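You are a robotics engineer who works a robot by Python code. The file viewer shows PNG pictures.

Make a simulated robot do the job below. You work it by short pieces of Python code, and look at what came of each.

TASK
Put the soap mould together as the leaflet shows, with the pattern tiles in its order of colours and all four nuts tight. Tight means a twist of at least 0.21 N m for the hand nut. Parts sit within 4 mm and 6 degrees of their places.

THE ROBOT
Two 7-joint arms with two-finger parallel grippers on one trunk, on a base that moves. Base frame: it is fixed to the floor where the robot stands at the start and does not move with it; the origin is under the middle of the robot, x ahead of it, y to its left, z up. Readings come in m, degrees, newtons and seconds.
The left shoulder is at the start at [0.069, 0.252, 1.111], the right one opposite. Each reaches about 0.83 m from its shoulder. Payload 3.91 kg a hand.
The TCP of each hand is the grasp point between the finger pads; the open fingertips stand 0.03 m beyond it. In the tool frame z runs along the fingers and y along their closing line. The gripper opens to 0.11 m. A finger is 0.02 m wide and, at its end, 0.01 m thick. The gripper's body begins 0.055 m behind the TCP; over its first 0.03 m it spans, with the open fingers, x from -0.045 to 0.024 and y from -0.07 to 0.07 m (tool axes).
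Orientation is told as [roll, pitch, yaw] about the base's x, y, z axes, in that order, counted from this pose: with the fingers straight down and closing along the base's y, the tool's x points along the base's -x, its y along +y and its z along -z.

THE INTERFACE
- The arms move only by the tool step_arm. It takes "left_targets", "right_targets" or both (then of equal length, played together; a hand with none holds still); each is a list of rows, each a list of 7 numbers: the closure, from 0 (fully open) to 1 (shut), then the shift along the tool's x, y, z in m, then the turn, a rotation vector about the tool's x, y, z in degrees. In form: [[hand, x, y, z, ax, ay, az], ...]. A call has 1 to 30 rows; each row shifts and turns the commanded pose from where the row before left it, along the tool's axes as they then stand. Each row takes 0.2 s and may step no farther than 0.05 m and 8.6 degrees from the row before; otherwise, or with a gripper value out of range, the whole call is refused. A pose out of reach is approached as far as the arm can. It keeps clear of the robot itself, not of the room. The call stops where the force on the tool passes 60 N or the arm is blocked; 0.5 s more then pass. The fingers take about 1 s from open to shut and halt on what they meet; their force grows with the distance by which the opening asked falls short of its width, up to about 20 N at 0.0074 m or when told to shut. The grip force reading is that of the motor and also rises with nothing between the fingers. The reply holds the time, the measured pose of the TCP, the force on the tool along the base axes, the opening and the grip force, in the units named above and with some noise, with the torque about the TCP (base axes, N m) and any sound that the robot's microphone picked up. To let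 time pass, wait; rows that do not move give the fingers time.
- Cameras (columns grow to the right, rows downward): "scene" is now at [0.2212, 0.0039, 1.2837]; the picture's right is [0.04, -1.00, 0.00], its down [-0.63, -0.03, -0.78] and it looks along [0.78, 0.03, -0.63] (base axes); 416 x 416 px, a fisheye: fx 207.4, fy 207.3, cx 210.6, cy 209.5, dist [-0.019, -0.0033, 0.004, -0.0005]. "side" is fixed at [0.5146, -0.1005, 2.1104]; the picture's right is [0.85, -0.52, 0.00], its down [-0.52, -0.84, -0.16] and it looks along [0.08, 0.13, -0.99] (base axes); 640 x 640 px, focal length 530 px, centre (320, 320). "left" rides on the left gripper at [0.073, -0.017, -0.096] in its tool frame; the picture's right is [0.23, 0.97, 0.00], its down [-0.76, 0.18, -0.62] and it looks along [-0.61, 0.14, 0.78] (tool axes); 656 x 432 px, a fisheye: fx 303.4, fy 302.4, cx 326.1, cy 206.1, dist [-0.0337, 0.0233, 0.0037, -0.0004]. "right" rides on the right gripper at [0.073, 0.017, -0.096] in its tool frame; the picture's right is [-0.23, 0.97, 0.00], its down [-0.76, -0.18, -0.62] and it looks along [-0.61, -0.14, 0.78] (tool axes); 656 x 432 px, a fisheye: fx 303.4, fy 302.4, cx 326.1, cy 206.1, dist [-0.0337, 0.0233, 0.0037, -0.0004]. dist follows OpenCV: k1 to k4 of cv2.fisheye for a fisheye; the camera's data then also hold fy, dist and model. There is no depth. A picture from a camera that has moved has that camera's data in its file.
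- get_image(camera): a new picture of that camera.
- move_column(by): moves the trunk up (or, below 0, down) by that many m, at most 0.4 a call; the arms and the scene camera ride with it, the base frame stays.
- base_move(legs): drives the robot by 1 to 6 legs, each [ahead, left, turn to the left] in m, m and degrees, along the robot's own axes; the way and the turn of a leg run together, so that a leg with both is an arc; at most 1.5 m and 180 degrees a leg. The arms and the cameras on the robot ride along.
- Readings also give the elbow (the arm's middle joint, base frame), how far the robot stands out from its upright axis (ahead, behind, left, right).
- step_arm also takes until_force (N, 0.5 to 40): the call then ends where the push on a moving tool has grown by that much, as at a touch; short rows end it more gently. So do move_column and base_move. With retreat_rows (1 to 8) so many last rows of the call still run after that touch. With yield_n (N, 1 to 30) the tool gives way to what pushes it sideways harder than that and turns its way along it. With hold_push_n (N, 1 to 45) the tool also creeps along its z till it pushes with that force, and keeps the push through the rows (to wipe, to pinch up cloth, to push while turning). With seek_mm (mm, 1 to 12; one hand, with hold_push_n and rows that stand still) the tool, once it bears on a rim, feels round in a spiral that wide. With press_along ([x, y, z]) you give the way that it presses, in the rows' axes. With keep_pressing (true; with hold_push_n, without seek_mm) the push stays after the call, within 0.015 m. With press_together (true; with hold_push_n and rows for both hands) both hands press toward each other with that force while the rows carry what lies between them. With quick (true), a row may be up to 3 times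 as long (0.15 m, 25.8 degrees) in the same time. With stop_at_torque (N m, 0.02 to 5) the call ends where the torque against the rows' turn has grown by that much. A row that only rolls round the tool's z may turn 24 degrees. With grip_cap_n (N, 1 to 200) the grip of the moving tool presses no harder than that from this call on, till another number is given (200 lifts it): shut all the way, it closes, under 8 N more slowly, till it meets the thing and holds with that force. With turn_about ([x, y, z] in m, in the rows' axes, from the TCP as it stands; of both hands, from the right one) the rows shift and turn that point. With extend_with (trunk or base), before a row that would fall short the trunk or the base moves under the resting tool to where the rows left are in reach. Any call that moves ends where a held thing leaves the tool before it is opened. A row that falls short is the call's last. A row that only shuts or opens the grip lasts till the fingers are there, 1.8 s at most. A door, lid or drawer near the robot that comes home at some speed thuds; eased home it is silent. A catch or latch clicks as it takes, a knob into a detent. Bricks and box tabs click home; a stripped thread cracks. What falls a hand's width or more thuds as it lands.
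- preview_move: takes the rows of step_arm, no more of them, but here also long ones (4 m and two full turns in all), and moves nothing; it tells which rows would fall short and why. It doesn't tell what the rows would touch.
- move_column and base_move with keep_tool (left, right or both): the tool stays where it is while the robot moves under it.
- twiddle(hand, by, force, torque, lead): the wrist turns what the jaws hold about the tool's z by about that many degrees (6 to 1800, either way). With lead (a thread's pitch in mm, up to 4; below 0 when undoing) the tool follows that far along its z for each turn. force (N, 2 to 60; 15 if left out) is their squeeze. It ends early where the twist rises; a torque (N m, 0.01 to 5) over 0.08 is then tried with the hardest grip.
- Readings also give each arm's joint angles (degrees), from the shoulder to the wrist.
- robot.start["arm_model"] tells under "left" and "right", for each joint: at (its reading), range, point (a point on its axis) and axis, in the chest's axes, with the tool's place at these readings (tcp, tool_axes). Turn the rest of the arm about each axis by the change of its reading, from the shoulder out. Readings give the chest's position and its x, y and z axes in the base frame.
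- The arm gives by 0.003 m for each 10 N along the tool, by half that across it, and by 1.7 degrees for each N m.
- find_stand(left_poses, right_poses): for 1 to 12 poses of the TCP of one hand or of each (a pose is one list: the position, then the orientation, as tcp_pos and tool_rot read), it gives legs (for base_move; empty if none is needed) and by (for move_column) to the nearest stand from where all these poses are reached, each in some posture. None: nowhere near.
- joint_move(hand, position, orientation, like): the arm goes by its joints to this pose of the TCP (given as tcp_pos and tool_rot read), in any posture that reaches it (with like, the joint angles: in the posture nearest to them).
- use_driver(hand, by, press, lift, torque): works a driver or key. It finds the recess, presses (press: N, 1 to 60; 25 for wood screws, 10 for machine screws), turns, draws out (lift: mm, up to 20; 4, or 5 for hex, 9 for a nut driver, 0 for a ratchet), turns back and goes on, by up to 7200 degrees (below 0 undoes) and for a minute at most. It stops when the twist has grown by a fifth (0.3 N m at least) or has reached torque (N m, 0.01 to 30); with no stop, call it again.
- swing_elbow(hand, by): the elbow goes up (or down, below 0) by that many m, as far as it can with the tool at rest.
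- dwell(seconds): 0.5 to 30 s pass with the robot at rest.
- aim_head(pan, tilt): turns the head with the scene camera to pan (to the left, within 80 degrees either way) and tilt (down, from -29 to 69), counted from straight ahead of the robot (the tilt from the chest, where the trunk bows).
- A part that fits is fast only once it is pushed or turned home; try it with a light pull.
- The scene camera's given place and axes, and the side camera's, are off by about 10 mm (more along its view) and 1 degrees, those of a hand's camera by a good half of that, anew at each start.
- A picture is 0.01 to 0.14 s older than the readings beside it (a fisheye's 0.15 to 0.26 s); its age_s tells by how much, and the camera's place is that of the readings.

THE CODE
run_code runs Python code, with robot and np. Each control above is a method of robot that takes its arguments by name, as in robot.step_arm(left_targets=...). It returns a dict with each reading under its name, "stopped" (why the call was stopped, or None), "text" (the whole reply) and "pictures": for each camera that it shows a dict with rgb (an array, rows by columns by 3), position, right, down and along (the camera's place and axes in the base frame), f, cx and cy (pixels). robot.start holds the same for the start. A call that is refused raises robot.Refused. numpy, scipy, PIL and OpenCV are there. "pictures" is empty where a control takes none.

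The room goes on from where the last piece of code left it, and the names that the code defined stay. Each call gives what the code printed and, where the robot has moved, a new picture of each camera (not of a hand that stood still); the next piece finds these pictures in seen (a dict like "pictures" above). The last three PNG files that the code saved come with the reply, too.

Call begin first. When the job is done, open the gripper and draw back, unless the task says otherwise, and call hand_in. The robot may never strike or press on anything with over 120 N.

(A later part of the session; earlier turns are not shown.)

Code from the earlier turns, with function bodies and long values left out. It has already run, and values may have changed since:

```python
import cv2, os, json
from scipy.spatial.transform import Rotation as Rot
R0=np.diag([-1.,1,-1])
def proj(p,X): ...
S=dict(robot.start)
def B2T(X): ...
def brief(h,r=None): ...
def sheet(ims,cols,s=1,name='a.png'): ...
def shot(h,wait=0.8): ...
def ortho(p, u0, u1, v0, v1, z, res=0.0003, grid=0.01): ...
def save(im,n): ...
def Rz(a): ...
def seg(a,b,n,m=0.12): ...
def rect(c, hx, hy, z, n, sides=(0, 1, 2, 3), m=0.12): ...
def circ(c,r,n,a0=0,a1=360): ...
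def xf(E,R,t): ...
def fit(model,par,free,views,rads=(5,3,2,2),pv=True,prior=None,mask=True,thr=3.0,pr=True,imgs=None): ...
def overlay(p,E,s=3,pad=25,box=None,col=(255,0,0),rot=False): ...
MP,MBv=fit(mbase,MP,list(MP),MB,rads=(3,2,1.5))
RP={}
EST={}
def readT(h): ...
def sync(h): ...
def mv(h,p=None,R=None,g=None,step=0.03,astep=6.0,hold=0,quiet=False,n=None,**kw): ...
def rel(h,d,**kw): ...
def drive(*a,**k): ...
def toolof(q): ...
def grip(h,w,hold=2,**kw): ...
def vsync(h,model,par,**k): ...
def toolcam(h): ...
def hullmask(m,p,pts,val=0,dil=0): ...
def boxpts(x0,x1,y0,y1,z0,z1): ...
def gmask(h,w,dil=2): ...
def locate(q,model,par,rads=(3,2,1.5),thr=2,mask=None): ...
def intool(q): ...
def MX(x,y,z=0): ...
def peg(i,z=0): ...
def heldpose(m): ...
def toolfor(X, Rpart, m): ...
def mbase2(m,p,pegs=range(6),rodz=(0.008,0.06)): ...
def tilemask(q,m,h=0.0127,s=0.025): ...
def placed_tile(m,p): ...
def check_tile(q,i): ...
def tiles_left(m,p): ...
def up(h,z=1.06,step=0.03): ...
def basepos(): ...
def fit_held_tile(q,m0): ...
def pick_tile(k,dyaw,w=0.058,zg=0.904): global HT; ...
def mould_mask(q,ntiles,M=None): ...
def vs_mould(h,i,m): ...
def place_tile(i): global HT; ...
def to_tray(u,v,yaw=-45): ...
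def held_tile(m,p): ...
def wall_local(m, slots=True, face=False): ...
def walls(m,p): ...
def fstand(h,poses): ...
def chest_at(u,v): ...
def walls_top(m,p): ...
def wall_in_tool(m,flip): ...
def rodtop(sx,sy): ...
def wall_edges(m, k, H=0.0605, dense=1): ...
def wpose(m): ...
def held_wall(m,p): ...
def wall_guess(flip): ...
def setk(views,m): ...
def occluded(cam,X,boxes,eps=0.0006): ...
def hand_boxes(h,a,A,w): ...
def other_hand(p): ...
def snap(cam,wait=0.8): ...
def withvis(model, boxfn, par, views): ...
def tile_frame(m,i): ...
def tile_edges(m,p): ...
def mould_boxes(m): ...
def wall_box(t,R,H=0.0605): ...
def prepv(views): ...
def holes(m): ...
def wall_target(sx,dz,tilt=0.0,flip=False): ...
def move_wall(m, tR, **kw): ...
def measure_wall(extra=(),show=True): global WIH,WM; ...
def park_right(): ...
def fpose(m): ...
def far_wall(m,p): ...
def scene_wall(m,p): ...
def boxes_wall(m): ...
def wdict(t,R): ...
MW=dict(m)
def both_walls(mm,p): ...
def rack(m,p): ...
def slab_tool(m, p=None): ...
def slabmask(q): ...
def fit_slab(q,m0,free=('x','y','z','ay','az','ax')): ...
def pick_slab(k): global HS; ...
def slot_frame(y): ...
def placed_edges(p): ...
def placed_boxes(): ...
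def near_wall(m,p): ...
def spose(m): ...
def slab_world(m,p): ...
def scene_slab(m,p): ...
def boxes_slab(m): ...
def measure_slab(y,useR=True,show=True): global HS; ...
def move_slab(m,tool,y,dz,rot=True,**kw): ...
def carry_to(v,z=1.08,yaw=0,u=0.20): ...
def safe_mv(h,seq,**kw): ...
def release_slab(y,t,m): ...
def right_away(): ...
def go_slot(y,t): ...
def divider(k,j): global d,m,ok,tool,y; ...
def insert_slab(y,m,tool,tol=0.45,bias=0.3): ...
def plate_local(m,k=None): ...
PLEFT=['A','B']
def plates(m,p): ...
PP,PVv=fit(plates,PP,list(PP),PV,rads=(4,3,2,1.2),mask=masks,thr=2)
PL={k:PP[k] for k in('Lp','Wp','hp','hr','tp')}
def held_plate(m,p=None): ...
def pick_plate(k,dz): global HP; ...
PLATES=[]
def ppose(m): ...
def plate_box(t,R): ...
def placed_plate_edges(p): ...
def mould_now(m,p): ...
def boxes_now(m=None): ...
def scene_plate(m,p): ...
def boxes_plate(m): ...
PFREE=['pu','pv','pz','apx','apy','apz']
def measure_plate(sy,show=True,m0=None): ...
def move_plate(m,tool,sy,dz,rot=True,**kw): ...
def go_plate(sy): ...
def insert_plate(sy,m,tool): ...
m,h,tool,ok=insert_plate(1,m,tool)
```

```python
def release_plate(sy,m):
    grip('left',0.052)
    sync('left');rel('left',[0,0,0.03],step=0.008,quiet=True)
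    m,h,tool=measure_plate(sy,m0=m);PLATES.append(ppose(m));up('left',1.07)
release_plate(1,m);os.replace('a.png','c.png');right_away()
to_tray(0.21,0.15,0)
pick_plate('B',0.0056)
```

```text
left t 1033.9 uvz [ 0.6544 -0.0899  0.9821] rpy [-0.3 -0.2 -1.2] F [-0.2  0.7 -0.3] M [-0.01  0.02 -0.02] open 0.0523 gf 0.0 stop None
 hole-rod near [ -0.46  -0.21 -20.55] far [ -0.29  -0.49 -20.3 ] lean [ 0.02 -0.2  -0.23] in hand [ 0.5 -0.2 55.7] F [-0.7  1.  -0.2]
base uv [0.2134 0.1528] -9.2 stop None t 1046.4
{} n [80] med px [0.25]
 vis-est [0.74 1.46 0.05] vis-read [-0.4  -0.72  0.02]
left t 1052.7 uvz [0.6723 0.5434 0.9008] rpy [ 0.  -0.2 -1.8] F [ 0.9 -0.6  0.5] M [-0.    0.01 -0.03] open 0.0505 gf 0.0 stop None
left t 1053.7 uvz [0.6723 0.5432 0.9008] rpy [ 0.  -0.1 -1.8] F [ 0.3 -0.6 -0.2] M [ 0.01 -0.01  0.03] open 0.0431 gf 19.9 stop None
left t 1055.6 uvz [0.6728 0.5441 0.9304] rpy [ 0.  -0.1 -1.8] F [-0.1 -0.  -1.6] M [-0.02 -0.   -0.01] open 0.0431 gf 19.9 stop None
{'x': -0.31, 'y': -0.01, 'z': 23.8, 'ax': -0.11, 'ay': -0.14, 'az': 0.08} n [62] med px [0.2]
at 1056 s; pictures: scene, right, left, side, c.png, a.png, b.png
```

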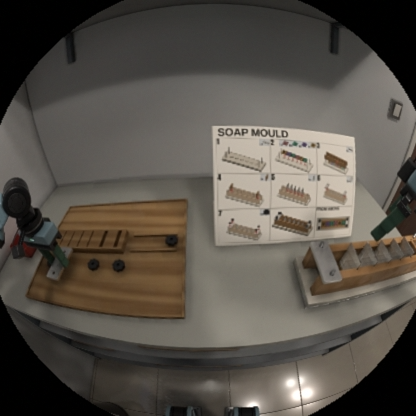

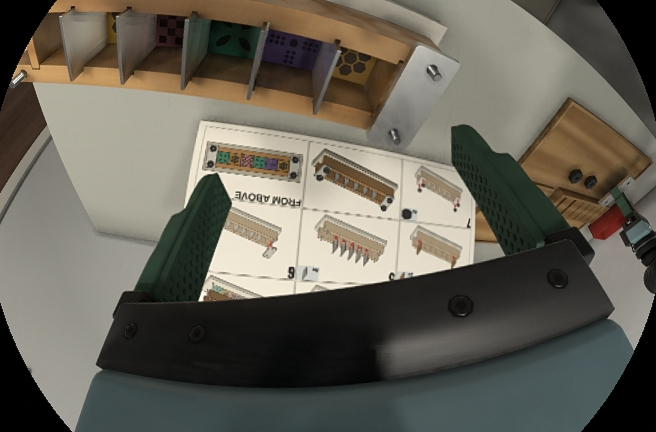

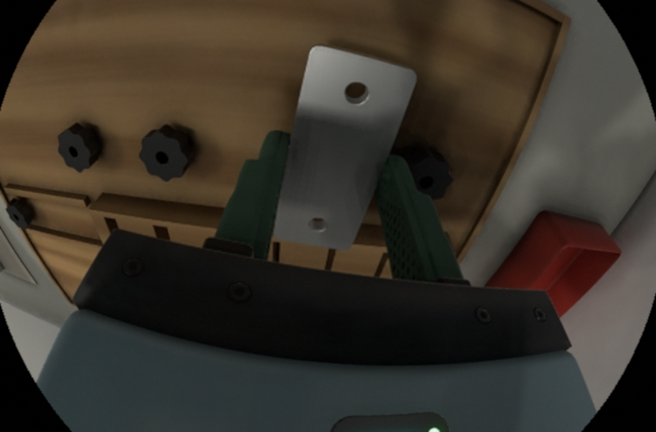

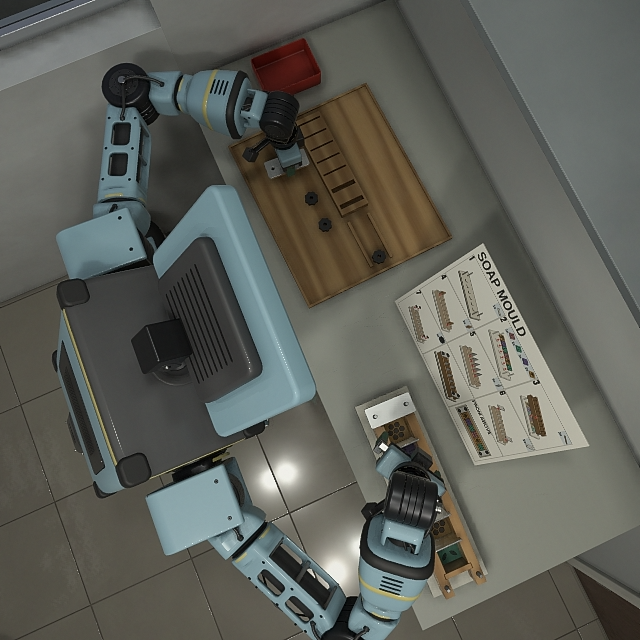

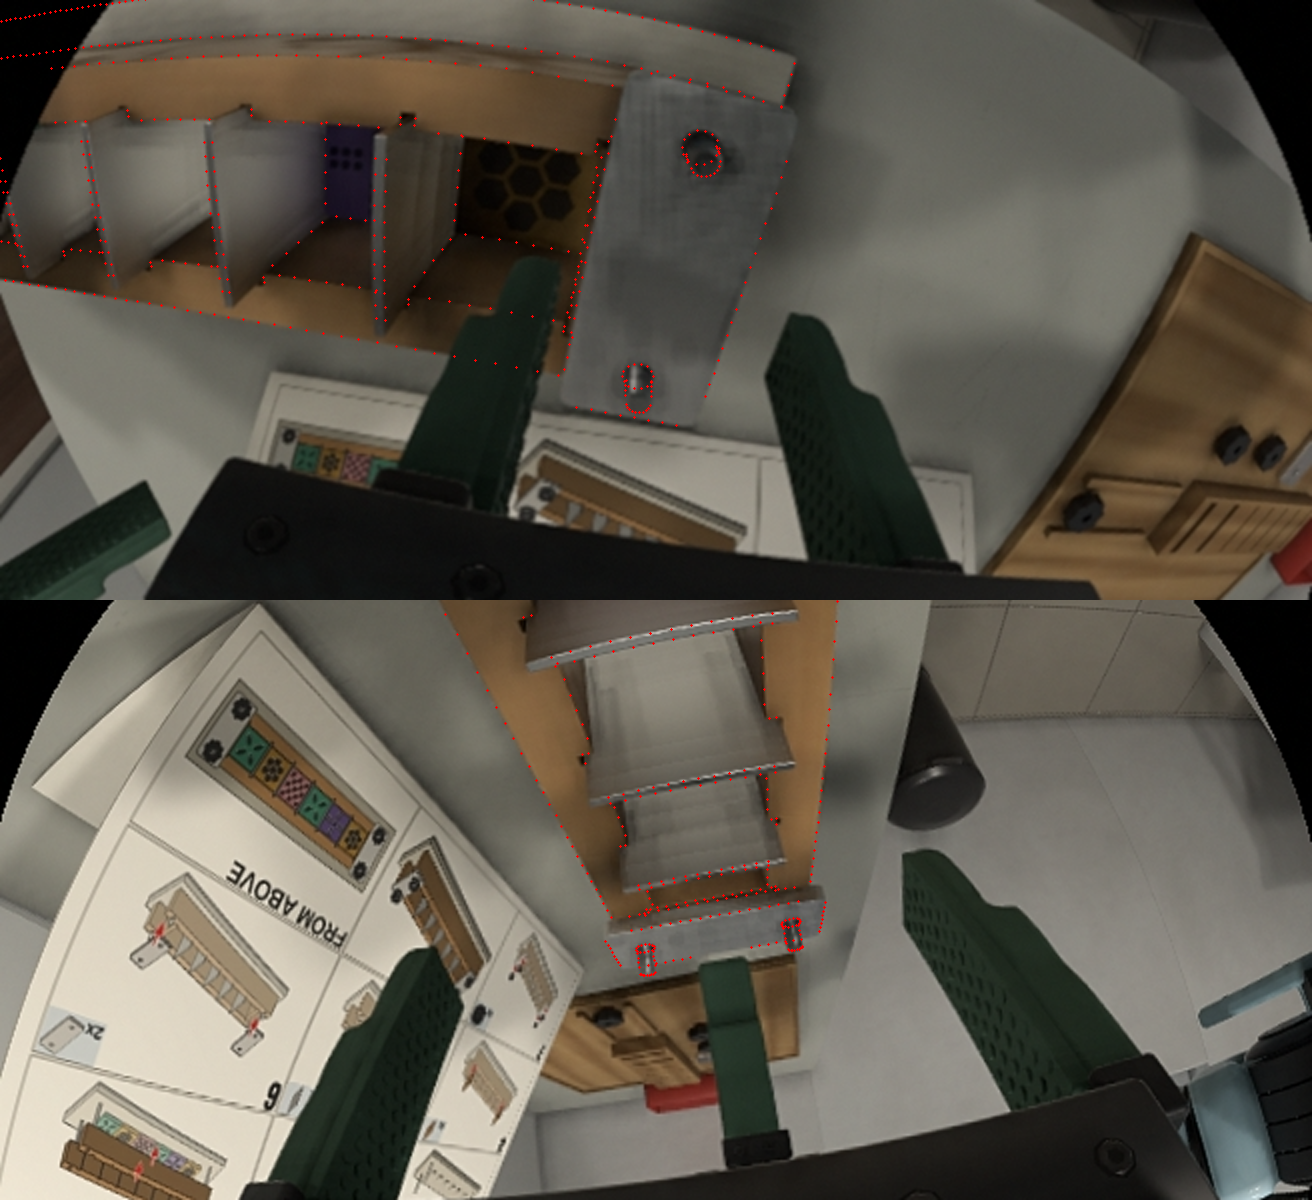

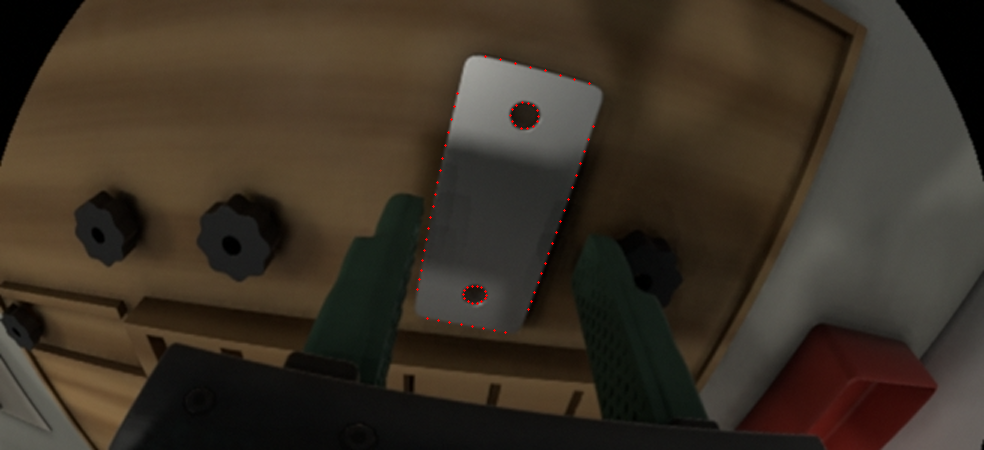

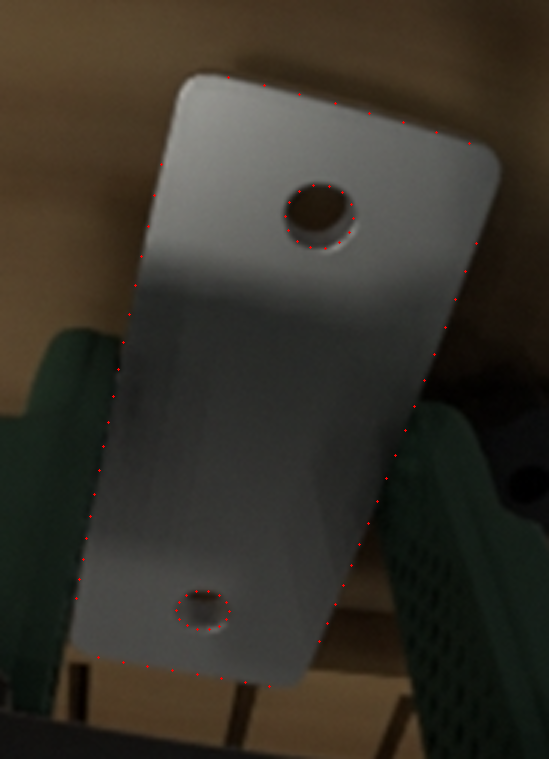

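```python
m,h,tool=go_plate(-1)
m,h,tool,ok=insert_plate(-1,m,tool);print(ok)
if ok: release_plate(-1,m)
```

```text
base uv [ 0.2023 -0.6921] -8.6 stop None t 1068.4
 hole-rod near [-0.26  1.21 13.6 ] far [-0.09  0.94 13.3 ] lean [ 0.01  0.24 -0.21] in hand [-0.2 -0.2 23.6] F [-0.1  0.3 -0.9]
 hole-rod near [-0.21 -0.89  2.45] far [-0.04 -0.51  2.82] lean [ 0.09 -0.29  0.3 ] in hand [-0.2 -0.1 23.6] F [-0.2 -0.5 -0.4]
 hole-rod near [-0.23  0.1   2.22] far [-0.06  0.46  2.59] lean [ 0.07 -0.3   0.29] in hand [-0.2 -0.1 23.7] F [-0.5 -1.  -0.9]
 hole-rod near [ 0.5  -0.28  1.87] far [0.68 0.09 2.26] lean [ 0.04 -0.31  0.29] in hand [-0.2 -0.1 23.7] F [-0.6 -0.6 -0.4]
 hole-rod near [ 0.45 -0.35  2.58] far [0.62 0.02 3.  ] lean [ 0.03 -0.34  0.3 ] in hand [-0.2 -0.1 23.6] F [ 0.8  0.6 -0.5]
 hole-rod near [-0.48 -0.33  2.25] far [-0.3   0.07  2.58] lean [ 0.09 -0.26  0.32] in hand [-0.2 -0.1 23.6] F [ 0.4 -0.6 -0.3]
 hole-rod near [-0.07 -0.28 -5.01] far [ 0.1   0.11 -4.5 ] lean [ 0.22 -0.4   0.31] in hand [-0.2 -0.1 23.8] F [-0.2  0.3 -1.6]
 hole-rod near [ -0.4   -0.29 -13.93] far [ -0.22   0.13 -13.51] lean [ 0.17 -0.33  0.33] in hand [-0.2 -0.1 23.6] F [ 0.4  0.1 -0.9]
left t 1088.9 uvz [ 0.6477 -0.4619  0.9804] rpy [-0.2 -0.4 -0.4] F [-0.3 -0.2  0.7] M [-0.03  0.04  0.03] open 0.0431 gf 20.4 stop stopped in row 7 (left hand): the force on the tool changed by as much as was asked; the commanded pose now lies on the row's line, as far along as the tool got
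 hole-rod near [ -0.14  -0.17 -20.6 ] far [  0.03   0.3  -20.21] lean [ 0.08 -0.31  0.37] in hand [-0.2 -0.1 23.7] F [-0.6 -0.4  0.1]
True
left t 1090.7 uvz [ 0.6477 -0.4619  0.9804] rpy [-0.2 -0.4 -0.4] F [-0.7  0.2  0.7] M [-0.01  0.01 -0.03] open 0.0527 gf 0.1 stop None
 hole-rod near [ -0.25  -0.27 -20.53] far [ -0.07   0.22 -20.32] lean [ 0.19 -0.17  0.39] in hand [-0.1 -0.1 54.2] F [-0.5  0.  -0.1]
at 1094 s; pictures: scene, right, left, side, a.png
```

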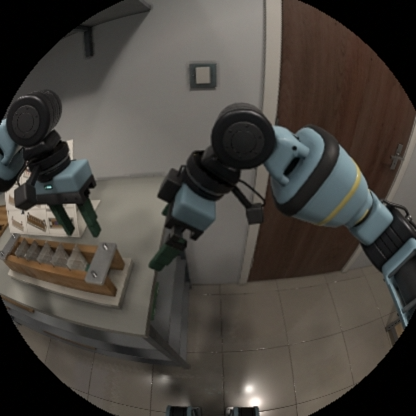

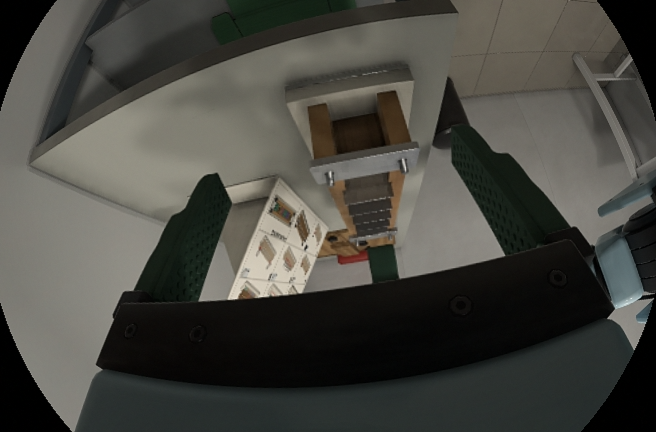

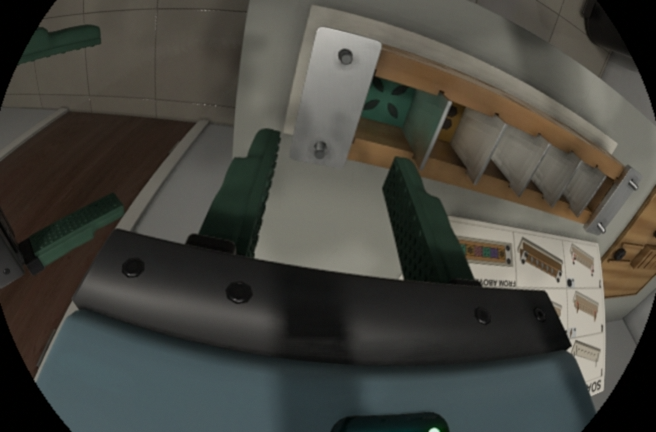

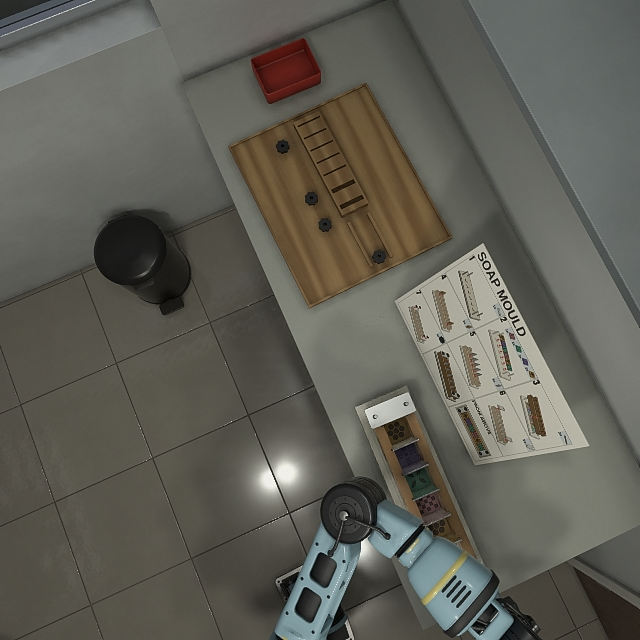

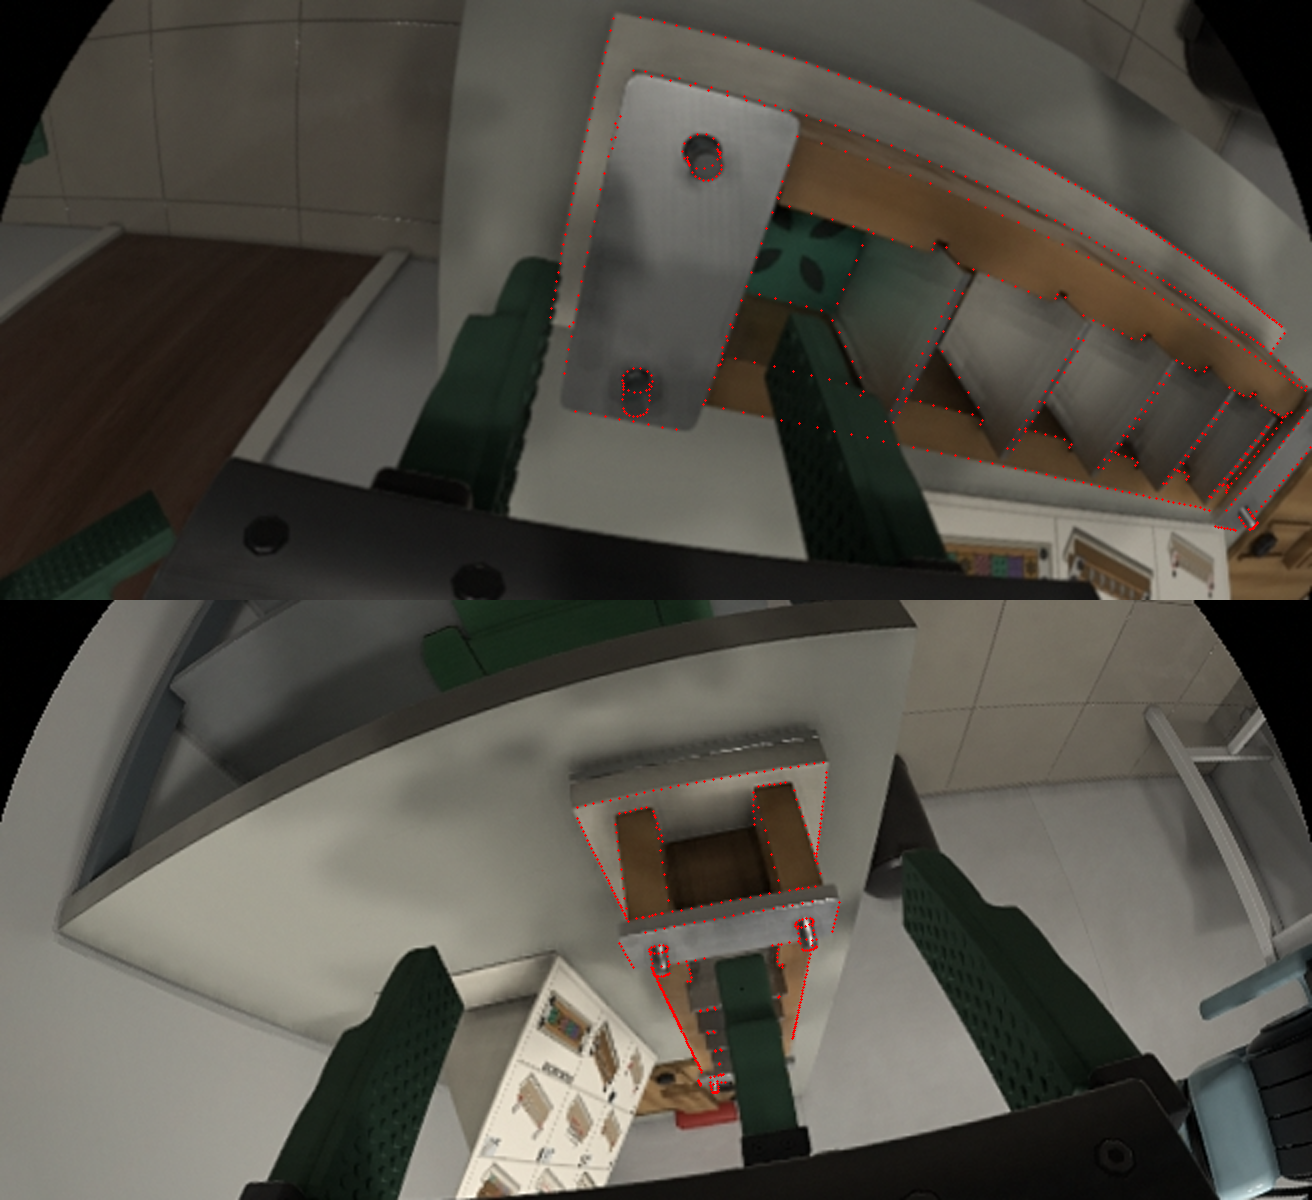

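```python
right_away()
to_tray(0.22,0.13,0)
NV=[]
for p,rp in (([0.715,0.41,0.96],[0,0,0]),([0.68,0.38,0.93],[0,-25,0]),([0.80,0.27,0.96],[0,0,0]),([0.70,0.57,0.96],[0,0,0]),([0.74,0.30,0.95],[0,-10,20])):
    if safe_mv('left',[(p,rp)],g=0.3): NV.append(shot('left'))
sheet([q['rgb'][:260] for q in NV],2,1.2,'a.png')
N0={k:RP[k]-[0,0.0006,0] for k in('N1','N2','N3','N4')}
def northo(q,k,z=0.884): 
    c=N0[k];im=ortho(q,c[0]-0.025,c[0]+0.025,c[1]-0.025,c[1]+0.025,z,0.000125,grid=0)
    return np.clip((im/255.)**0.6*300,0,255).astype(np.uint8)
sheet([northo(NV[2],'N1'),northo(NV[0],'N2'),northo(NV[0],'N3'),northo(NV[3],'N4'),northo(NV[4],'N1'),northo(NV[1],'N2'),northo(NV[1],'N3'),northo(NV[0],'N4')],4,1,'b.png')
```

```text
base uv [0.2183 0.1296] -8.5 stop None t 1106.3
at 1120 s; pictures: scene, right, left, side, a.png, b.png
```

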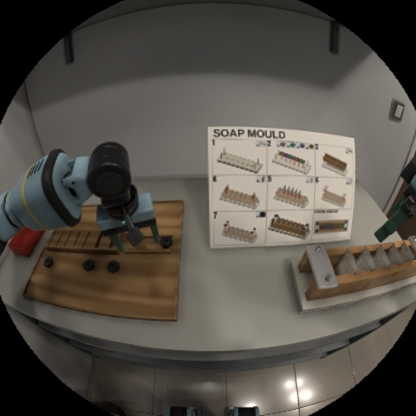

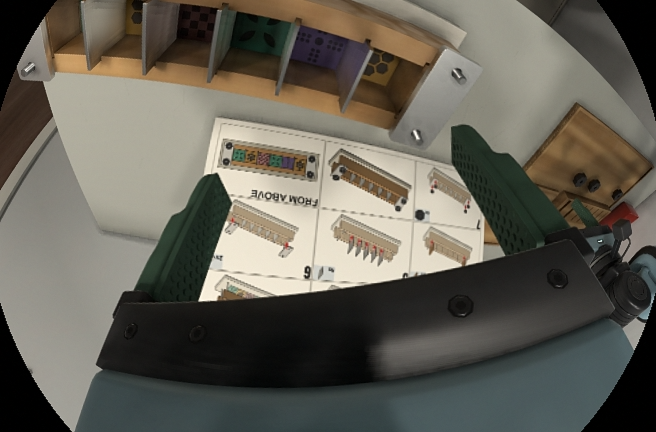

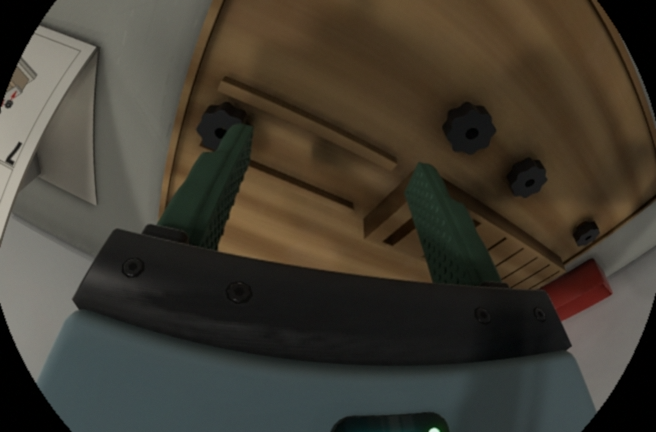

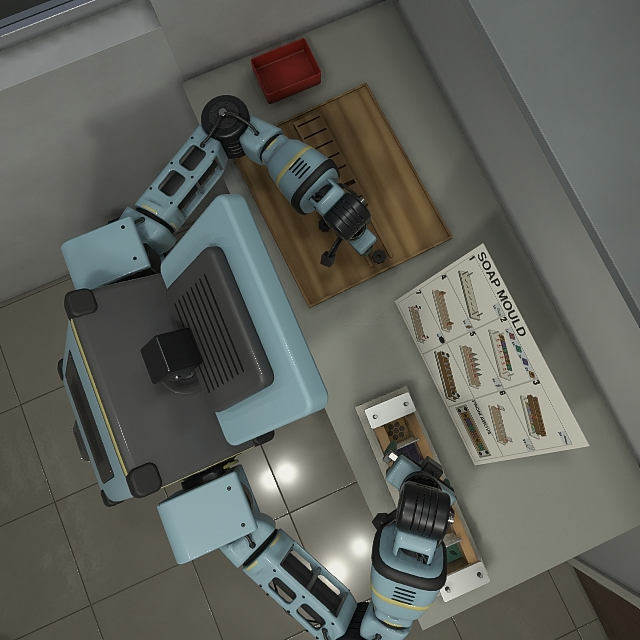

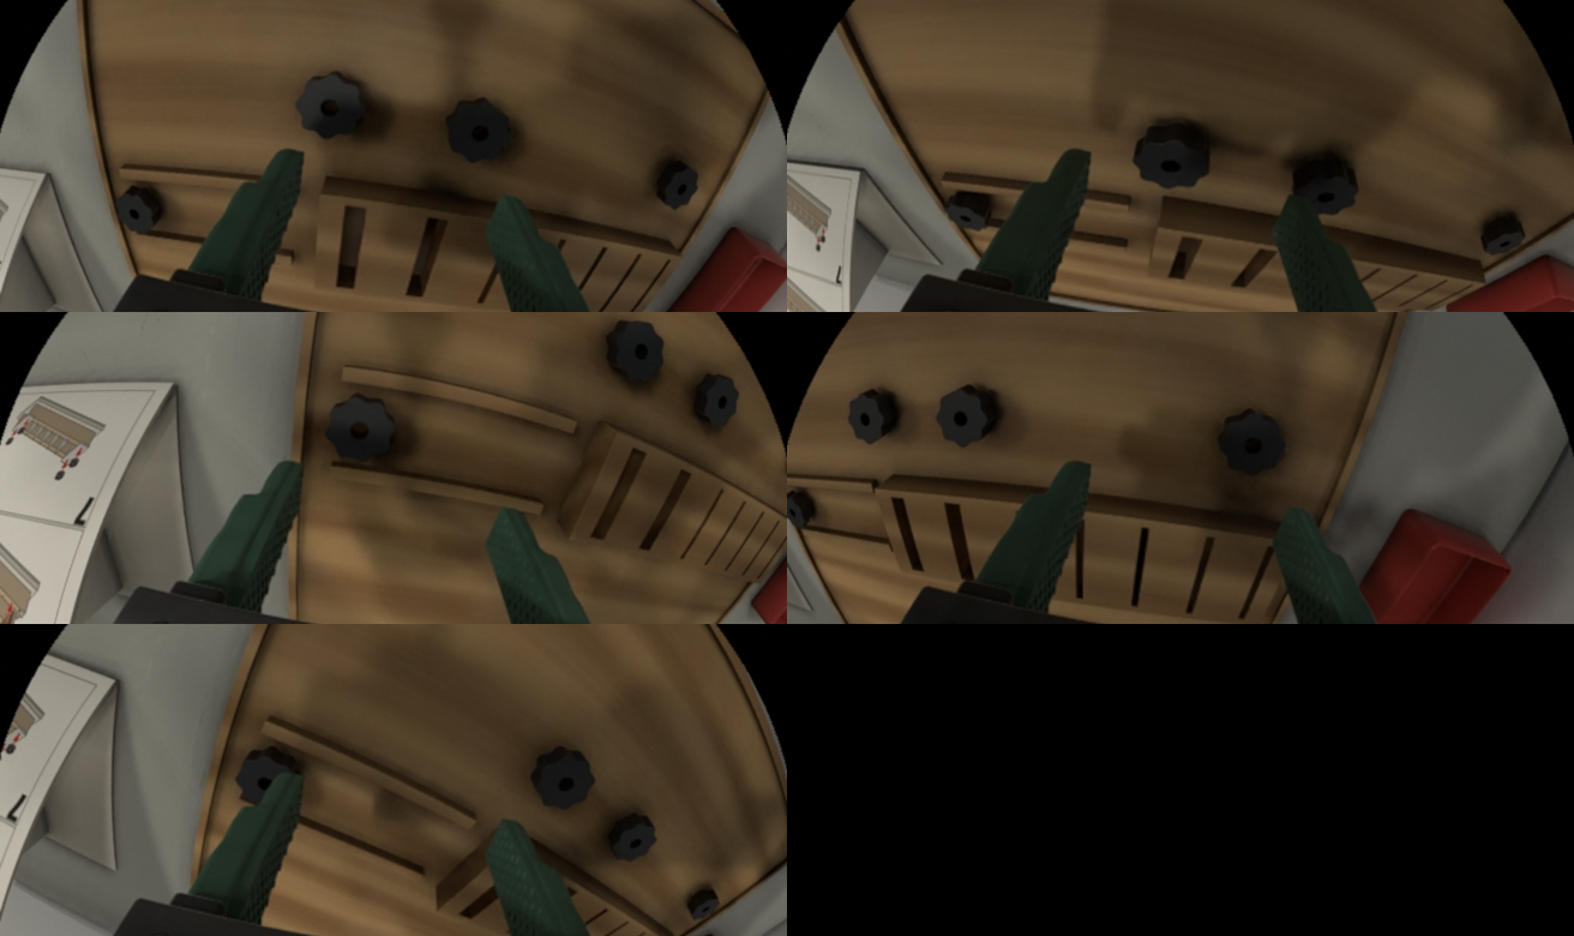

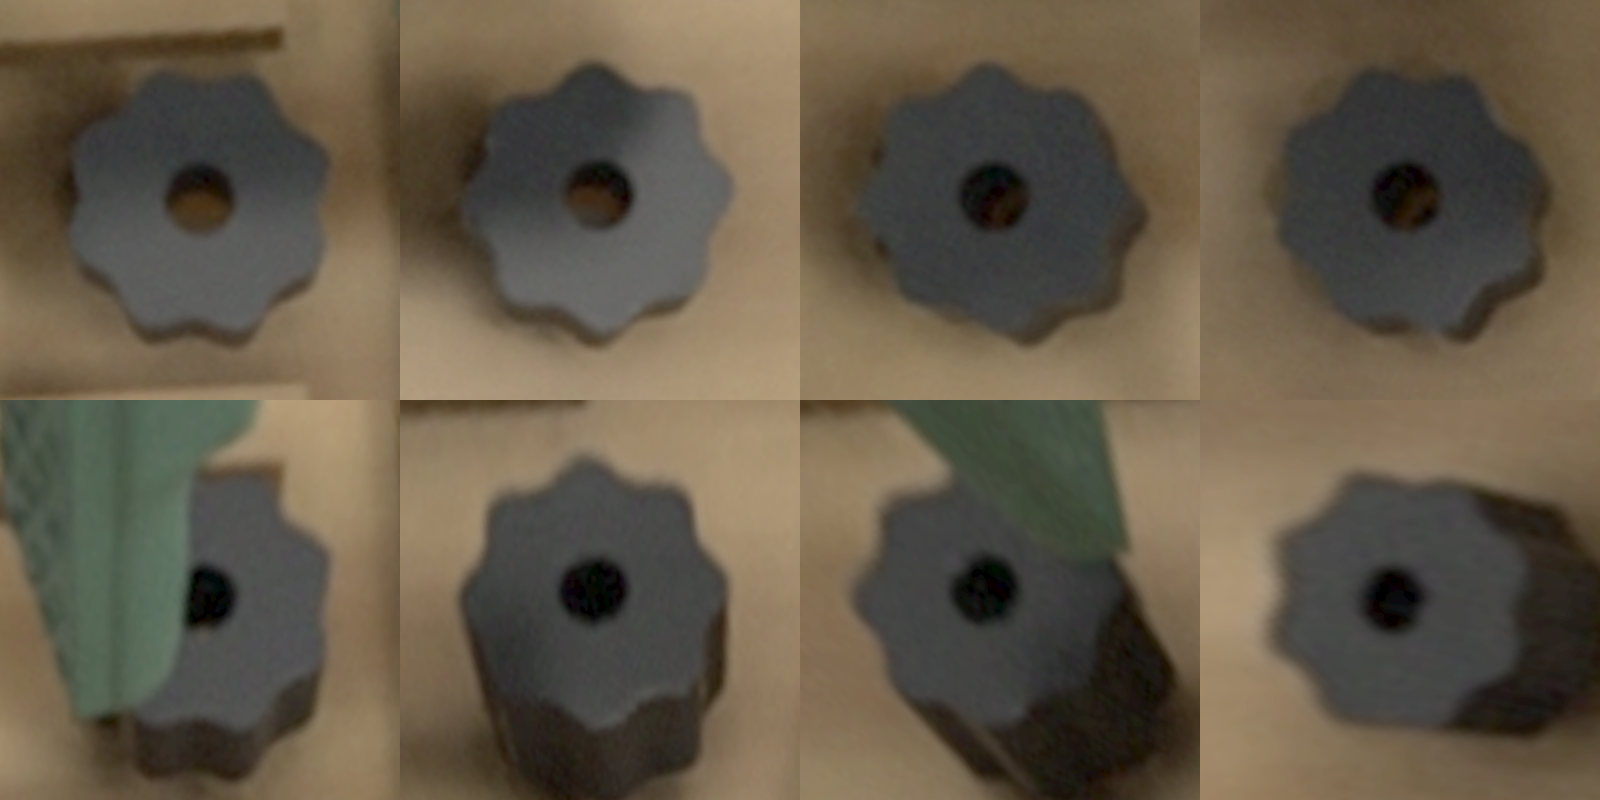

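```python
print(N0)
print(brief('left'), brief('right'), basepos())
```

```text
{'N1': array([0.7887, 0.2474, 0.8842]), 'N2': array([0.7008, 0.3718, 0.8858]), 'N3': array([0.6966, 0.4467, 0.8843]), 'N4': array([0.6843, 0.6012, 0.8822])}
left t 1119.9 uvz [0.7389 0.2991 0.9488] rpy [ 0.1 -9.8 19.8] F [ 0.1 -0.1  0.1] M [ 0.03 -0.01  0.01] open 0.0773 gf 0.0 stop None
right t 1119.9 uvz [ 0.6425 -0.1985  1.0992] rpy [  0.  -14.5  30.8] F [ 0.3 -0.9  0.3] M [-0.01 -0.01  0.01] open 0.1102 gf 0.1 stop None
None None [0.2183 0.1294 0.    ]
at 1120 s; pictures: none, as the robot has not moved
```

```python
from PIL import Image
for c in ['scene','side','left']:
    r=robot.get_image(camera=c)
    Image.fromarray(r['pictures'][c]['rgb']).save(f'/tmp/cur_{c}.png')
```

```text
at 1120 s; pictures: cur_scene.png, cur_side.png, cur_left.png
```

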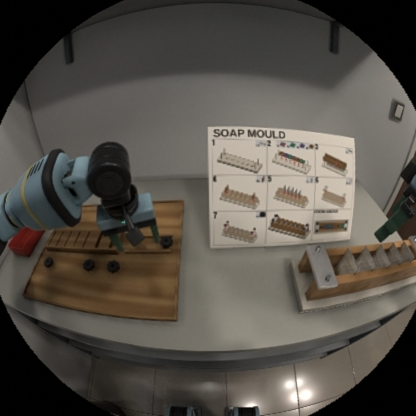

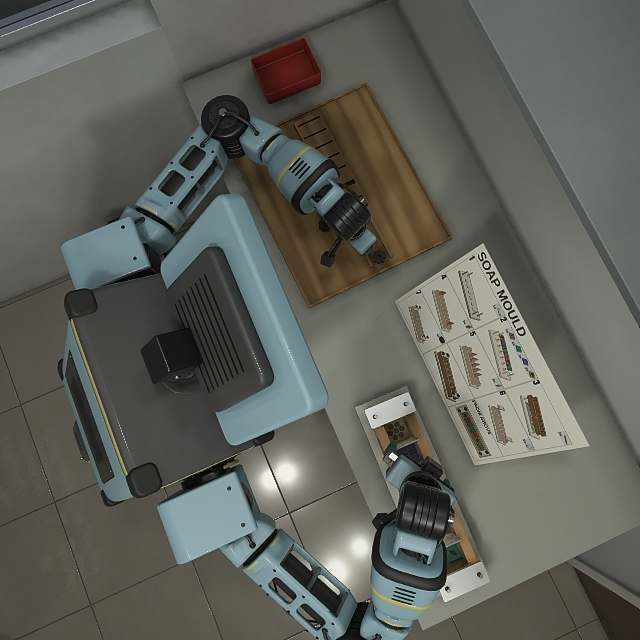

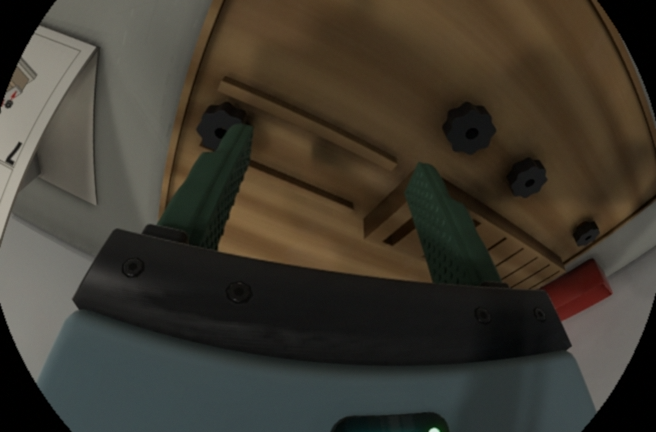

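```python
ims=[]
for q in NV:
    for k in N0:
        uv=proj(q,N0[k][None])[0]
        d=np.linalg.norm(q['position']-N0[k])
        if 20<uv[0]<636 and 20<uv[1]<300 and d<0.22:
            r=int(303*0.028/d);x,y=int(uv[0]),int(uv[1])
            im=cv2.getRectSubPix(q['rgb'],(2*r,2*r),(x,y))
            im=cv2.resize(im,(300,300),interpolation=cv2.INTER_CUBIC)
            im=np.clip((im/255.)**0.55*300,0,255).astype(np.uint8)
            cv2.putText(im,f'{k} {d:.3f}',(5,15),0,0.5,(255,255,0),1)
            ims.append(im)
print(len(ims));sheet(ims,4,1,'a.png')
```

```text
10
at 1120 s; pictures: a.png
```

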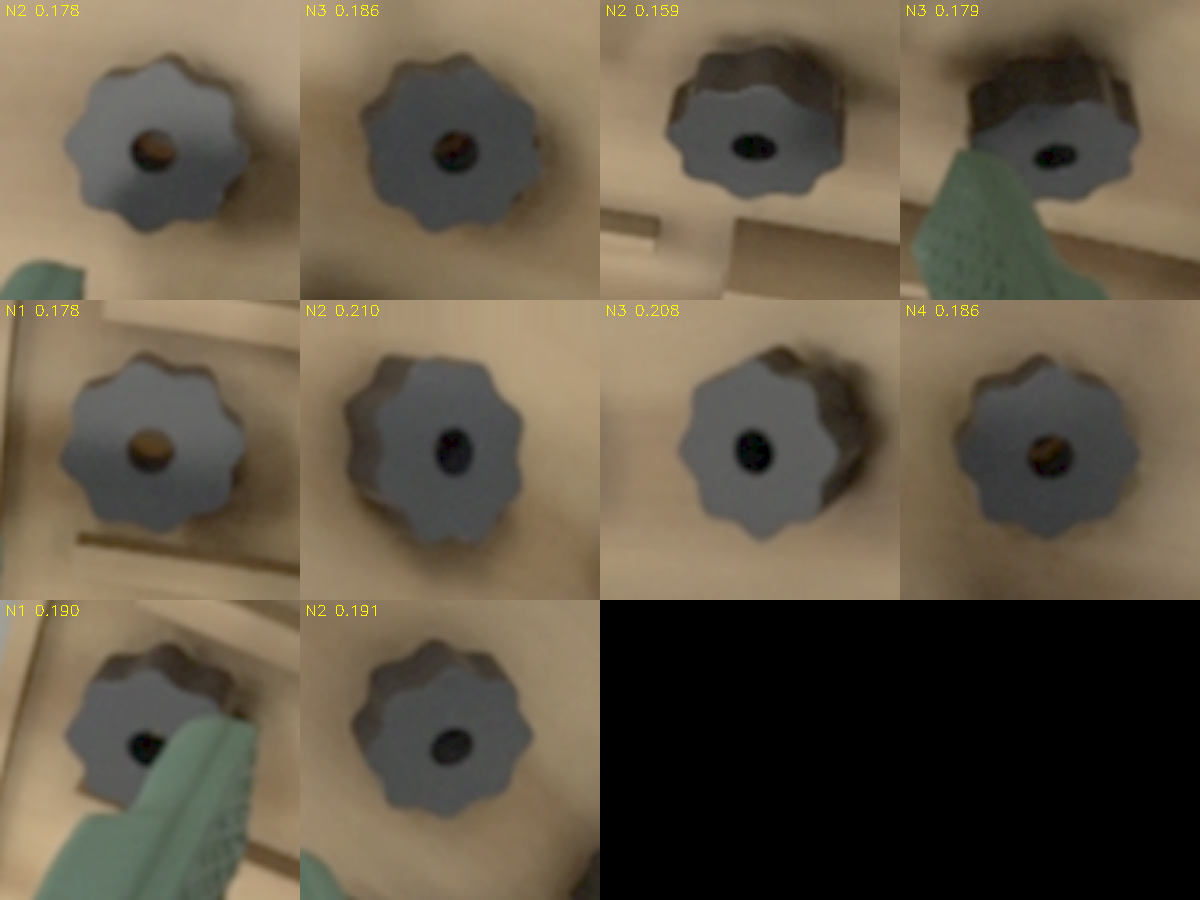

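```python
NS=dict(R1=0.0172,R2=0.0147,rh=0.0042,H=0.015)
def nut_local(m,cam,bottom=True,hole=True,nseg=2):
    g=lambda k:m.get(k,NS[k])
    a=np.radians(np.arange(17)*22.5);r=np.where(np.arange(17)%2==0,g('R1'),g('R2'))
    P=np.c_[r*np.cos(a),r*np.sin(a),np.zeros(17)]
    E=[seg(P[i],P[i+1],nseg,0.28) for i in range(16)]
    if hole: E.append(circ([0,0,0],g('rh'),12))
    if bottom:
        P0=np.c_[np.where(np.arange(17)%2==0,0.0172,0.0147)*np.cos(a),np.where(np.arange(17)%2==0,0.0172,0.0147)*np.sin(a),np.zeros(17)]
        for i in range(16):
            mid=(P0[i]+P0[i+1])/2;t=P0[i+1]-P0[i];n=np.array([t[1],-t[0],0]);n/=np.linalg.norm(n)
            d=cam-(mid-[0,0,0.015]);d/=np.linalg.norm(d);rad=mid/np.linalg.norm(mid)
            if n@d>0.15 and rad@d>0.15: E.append(seg(P[i]-[0,0,g('H')],P[i+1]-[0,0,g('H')],nseg,0.28))
    return np.vstack(E)
def nut_model(m,p):
    t,R=heldpose(m);return xf(nut_local(m,p['kn']),R,t)
def setkn(views,m):
    t,R=heldpose(m)
    for p in views: p['kn']=R.T@(p['position']-t)
LA0=dict(N1=20,N2=2,N3=6,N4=17)
NF={}
ims=[]
for k in N0:
    vs=[]
    for q in NV:
        uv=proj(q,N0[k][None])[0];d=np.linalg.norm(q['position']-N0[k])
        if 30<uv[0]<626 and 25<uv[1]<290 and d<0.30: vs.append(dict(q))
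    m=dict(x=N0[k][0],y=N0[k][1],z=0.8842,ax=0,ay=0,az=LA0[k],**NS);setkn(vs,m);masks=prepv(vs)
    m,vv=fit(nut_model,m,['x','y','z','az','R1','R2','rh','H'],vs,rads=(3,2,1.5,1.5),mask=masks,thr=1.5,prior=dict(z=2))
    NF[k]=m
    ims+=[cv2.resize(np.clip((overlay(p,nut_model(m,p),s=4,pad=8)/255.)**0.6*290,0,255).astype(np.uint8),(280,280)) for p in vv]
sheet(ims,4,1,'a.png')
```

```text
{'x': 788.18, 'y': 247.25, 'z': 885.11, 'az': 19.74, 'R1': 17.49, 'R2': 14.89, 'rh': 4.22, 'H': 18.2} n [52, 32, 43, 30] med px [0.26, 0.19, 0.21, 0.18]
 view shifts mm [[-0.1, 0.2, -0.2], [0.0, -0.0, 0.1], [-0.1, -0.1, -0.0], [0.2, 0.0, 0.1]]
{'x': 700.81, 'y': 372.29, 'z': 884.87, 'az': 3.37, 'R1': 17.61, 'R2': 14.68, 'rh': 4.24, 'H': 16.84} n [44, 50, 51, 55, 48] med px [0.19, 0.18, 0.17, 0.16, 0.14]
 view shifts mm [[-0.1, 0.2, -0.1], [-0.0, -0.1, 0.0], [0.2, -0.3, -0.3], [-0.2, -0.1, 0.1], [0.1, 0.3, 0.2]]
{'x': 696.39, 'y': 447.21, 'z': 885.13, 'az': 3.6, 'R1': 17.52, 'R2': 14.68, 'rh': 4.19, 'H': 16.5} n [41, 46, 46, 55, 55] med px [0.2, 0.26, 0.11, 0.22, 0.19]
 view shifts mm [[-0.1, 0.2, -0.0], [-0.1, -0.1, -0.1], [0.2, -0.3, -0.3], [-0.2, -0.2, 0.0], [0.1, 0.3, 0.4]]
{'x': 683.89, 'y': 600.05, 'z': 885.47, 'az': 17.29, 'R1': 17.52, 'R2': 14.57, 'rh': 4.19, 'H': 16.23} n [54, 56, 44] med px [0.13, 0.23, 0.18]
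 view shifts mm [[0.0, 0.0, -0.0], [0.1, -0.1, 0.0], [-0.2, 0.1, -0.0]]
at 1120 s; pictures: a.png
```

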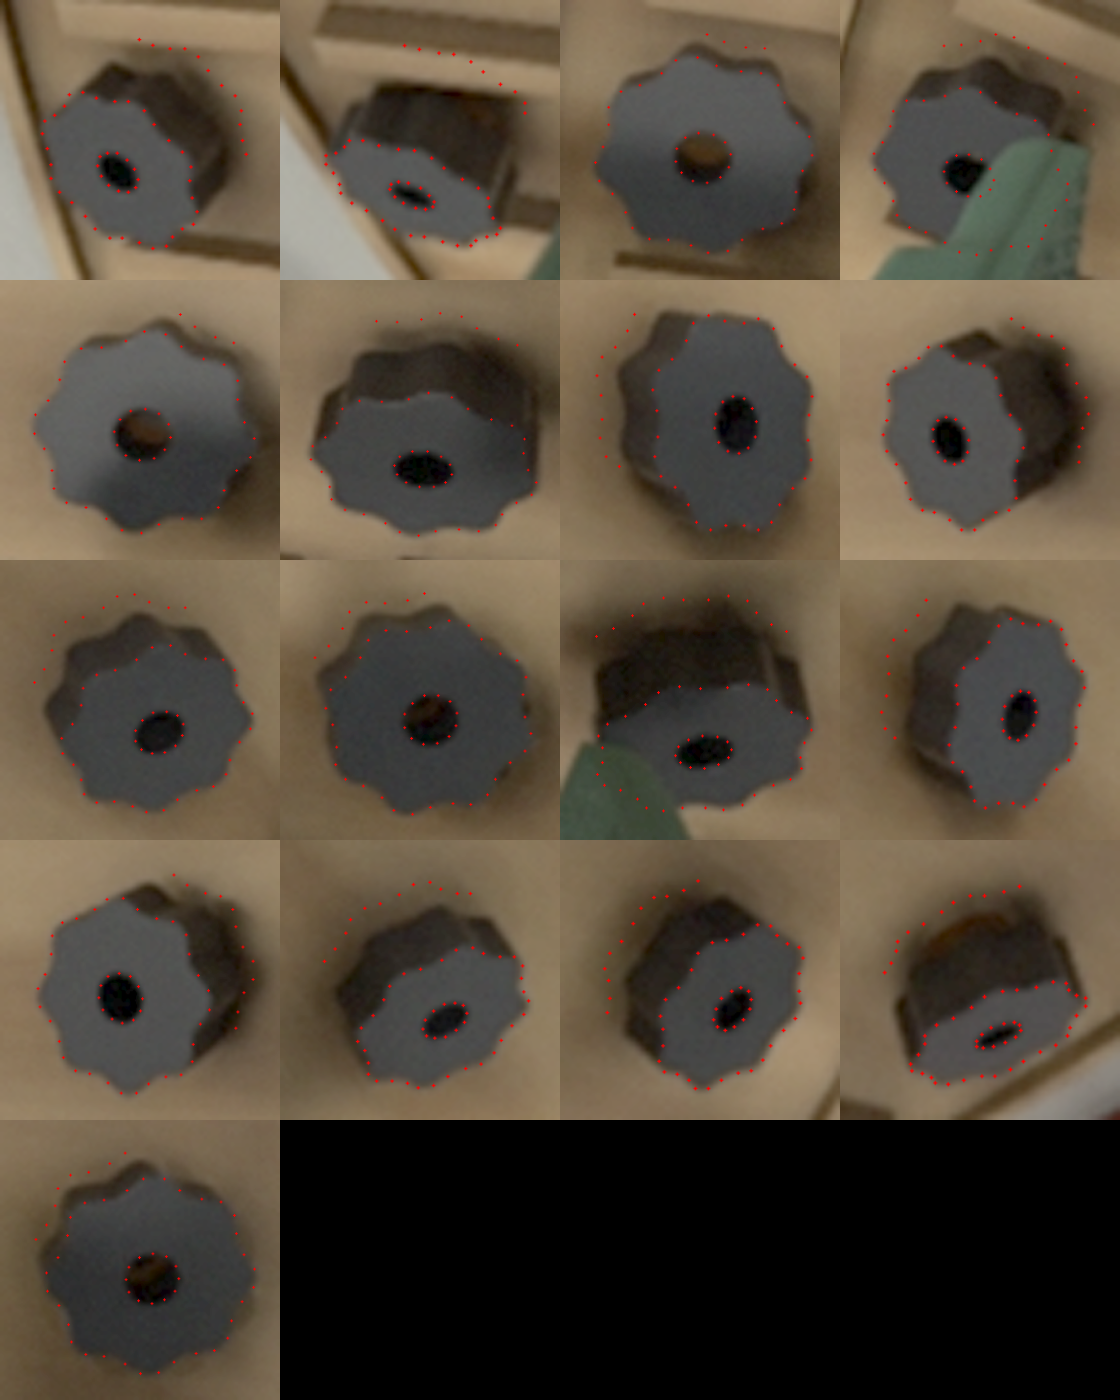

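```python
NS=dict(R1=0.0175,R2=0.0147,rh=0.0042,H=0.0105)
ims=[]
for k in N0:
    vs=[]
    for q in NV:
        uv=proj(q,N0[k][None])[0];d=np.linalg.norm(q['position']-N0[k])
        if 30<uv[0]<626 and 25<uv[1]<290 and d<0.30: vs.append(dict(q))
    m=dict(NF[k]);m.update(NS);setkn(vs,m);masks=prepv(vs)
    m,vv=fit(nut_model,m,['x','y','z','az','H'],vs,rads=(2,1.5,1.5),mask=masks,thr=1.5,prior=dict(z=2))
    NF[k]=m
    for p in vv:
        e=p['position']-N0[k];el=np.degrees(np.arcsin(e[2]/np.linalg.norm(e)))
        if el<50:
            im=cv2.resize(np.clip((overlay(p,nut_model(m,p),s=6,pad=12)/255.)**0.5*330,0,255).astype(np.uint8),(380,380));cv2.putText(im,f'{k} el {el:.0f}',(5,15),0,0.5,(255,255,0),1);ims.append(im[::-1,::-1])
sheet(ims,3,1,'a.png')
```

```text
{'x': 788.12, 'y': 247.28, 'z': 885.19, 'az': 19.58, 'H': 10.32} n [51, 27, 46, 32] med px [0.23, 0.25, 0.21, 0.15]
 view shifts mm [[-0.1, 0.1, -0.1], [0.1, -0.0, 0.2], [-0.1, -0.1, -0.1], [0.1, 0.1, 0.1]]
{'x': 700.74, 'y': 372.29, 'z': 884.96, 'az': 3.48, 'H': 10.4} n [46, 48, 52, 52, 54] med px [0.2, 0.17, 0.15, 0.15, 0.1]
 view shifts mm [[-0.2, 0.2, -0.1], [0.1, -0.1, 0.0], [0.2, -0.3, -0.3], [-0.2, -0.1, 0.1], [0.1, 0.3, 0.3]]
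{'x': 696.43, 'y': 447.24, 'z': 885.06, 'az': 3.61, 'H': 10.56} n [47, 44, 47, 52, 56] med px [0.2, 0.21, 0.1, 0.11, 0.16]
 view shifts mm [[-0.1, 0.2, 0.0], [0.0, -0.1, -0.1], [0.2, -0.3, -0.3], [-0.2, -0.1, 0.0], [0.1, 0.2, 0.4]]
{'x': 683.98, 'y': 600.18, 'z': 885.32, 'az': 17.32, 'H': 10.62} n [55, 53, 49] med px [0.15, 0.16, 0.19]
 view shifts mm [[0.1, -0.0, -0.0], [0.1, -0.1, -0.0], [-0.2, 0.1, 0.0]]
at 1120 s; pictures: a.png
```

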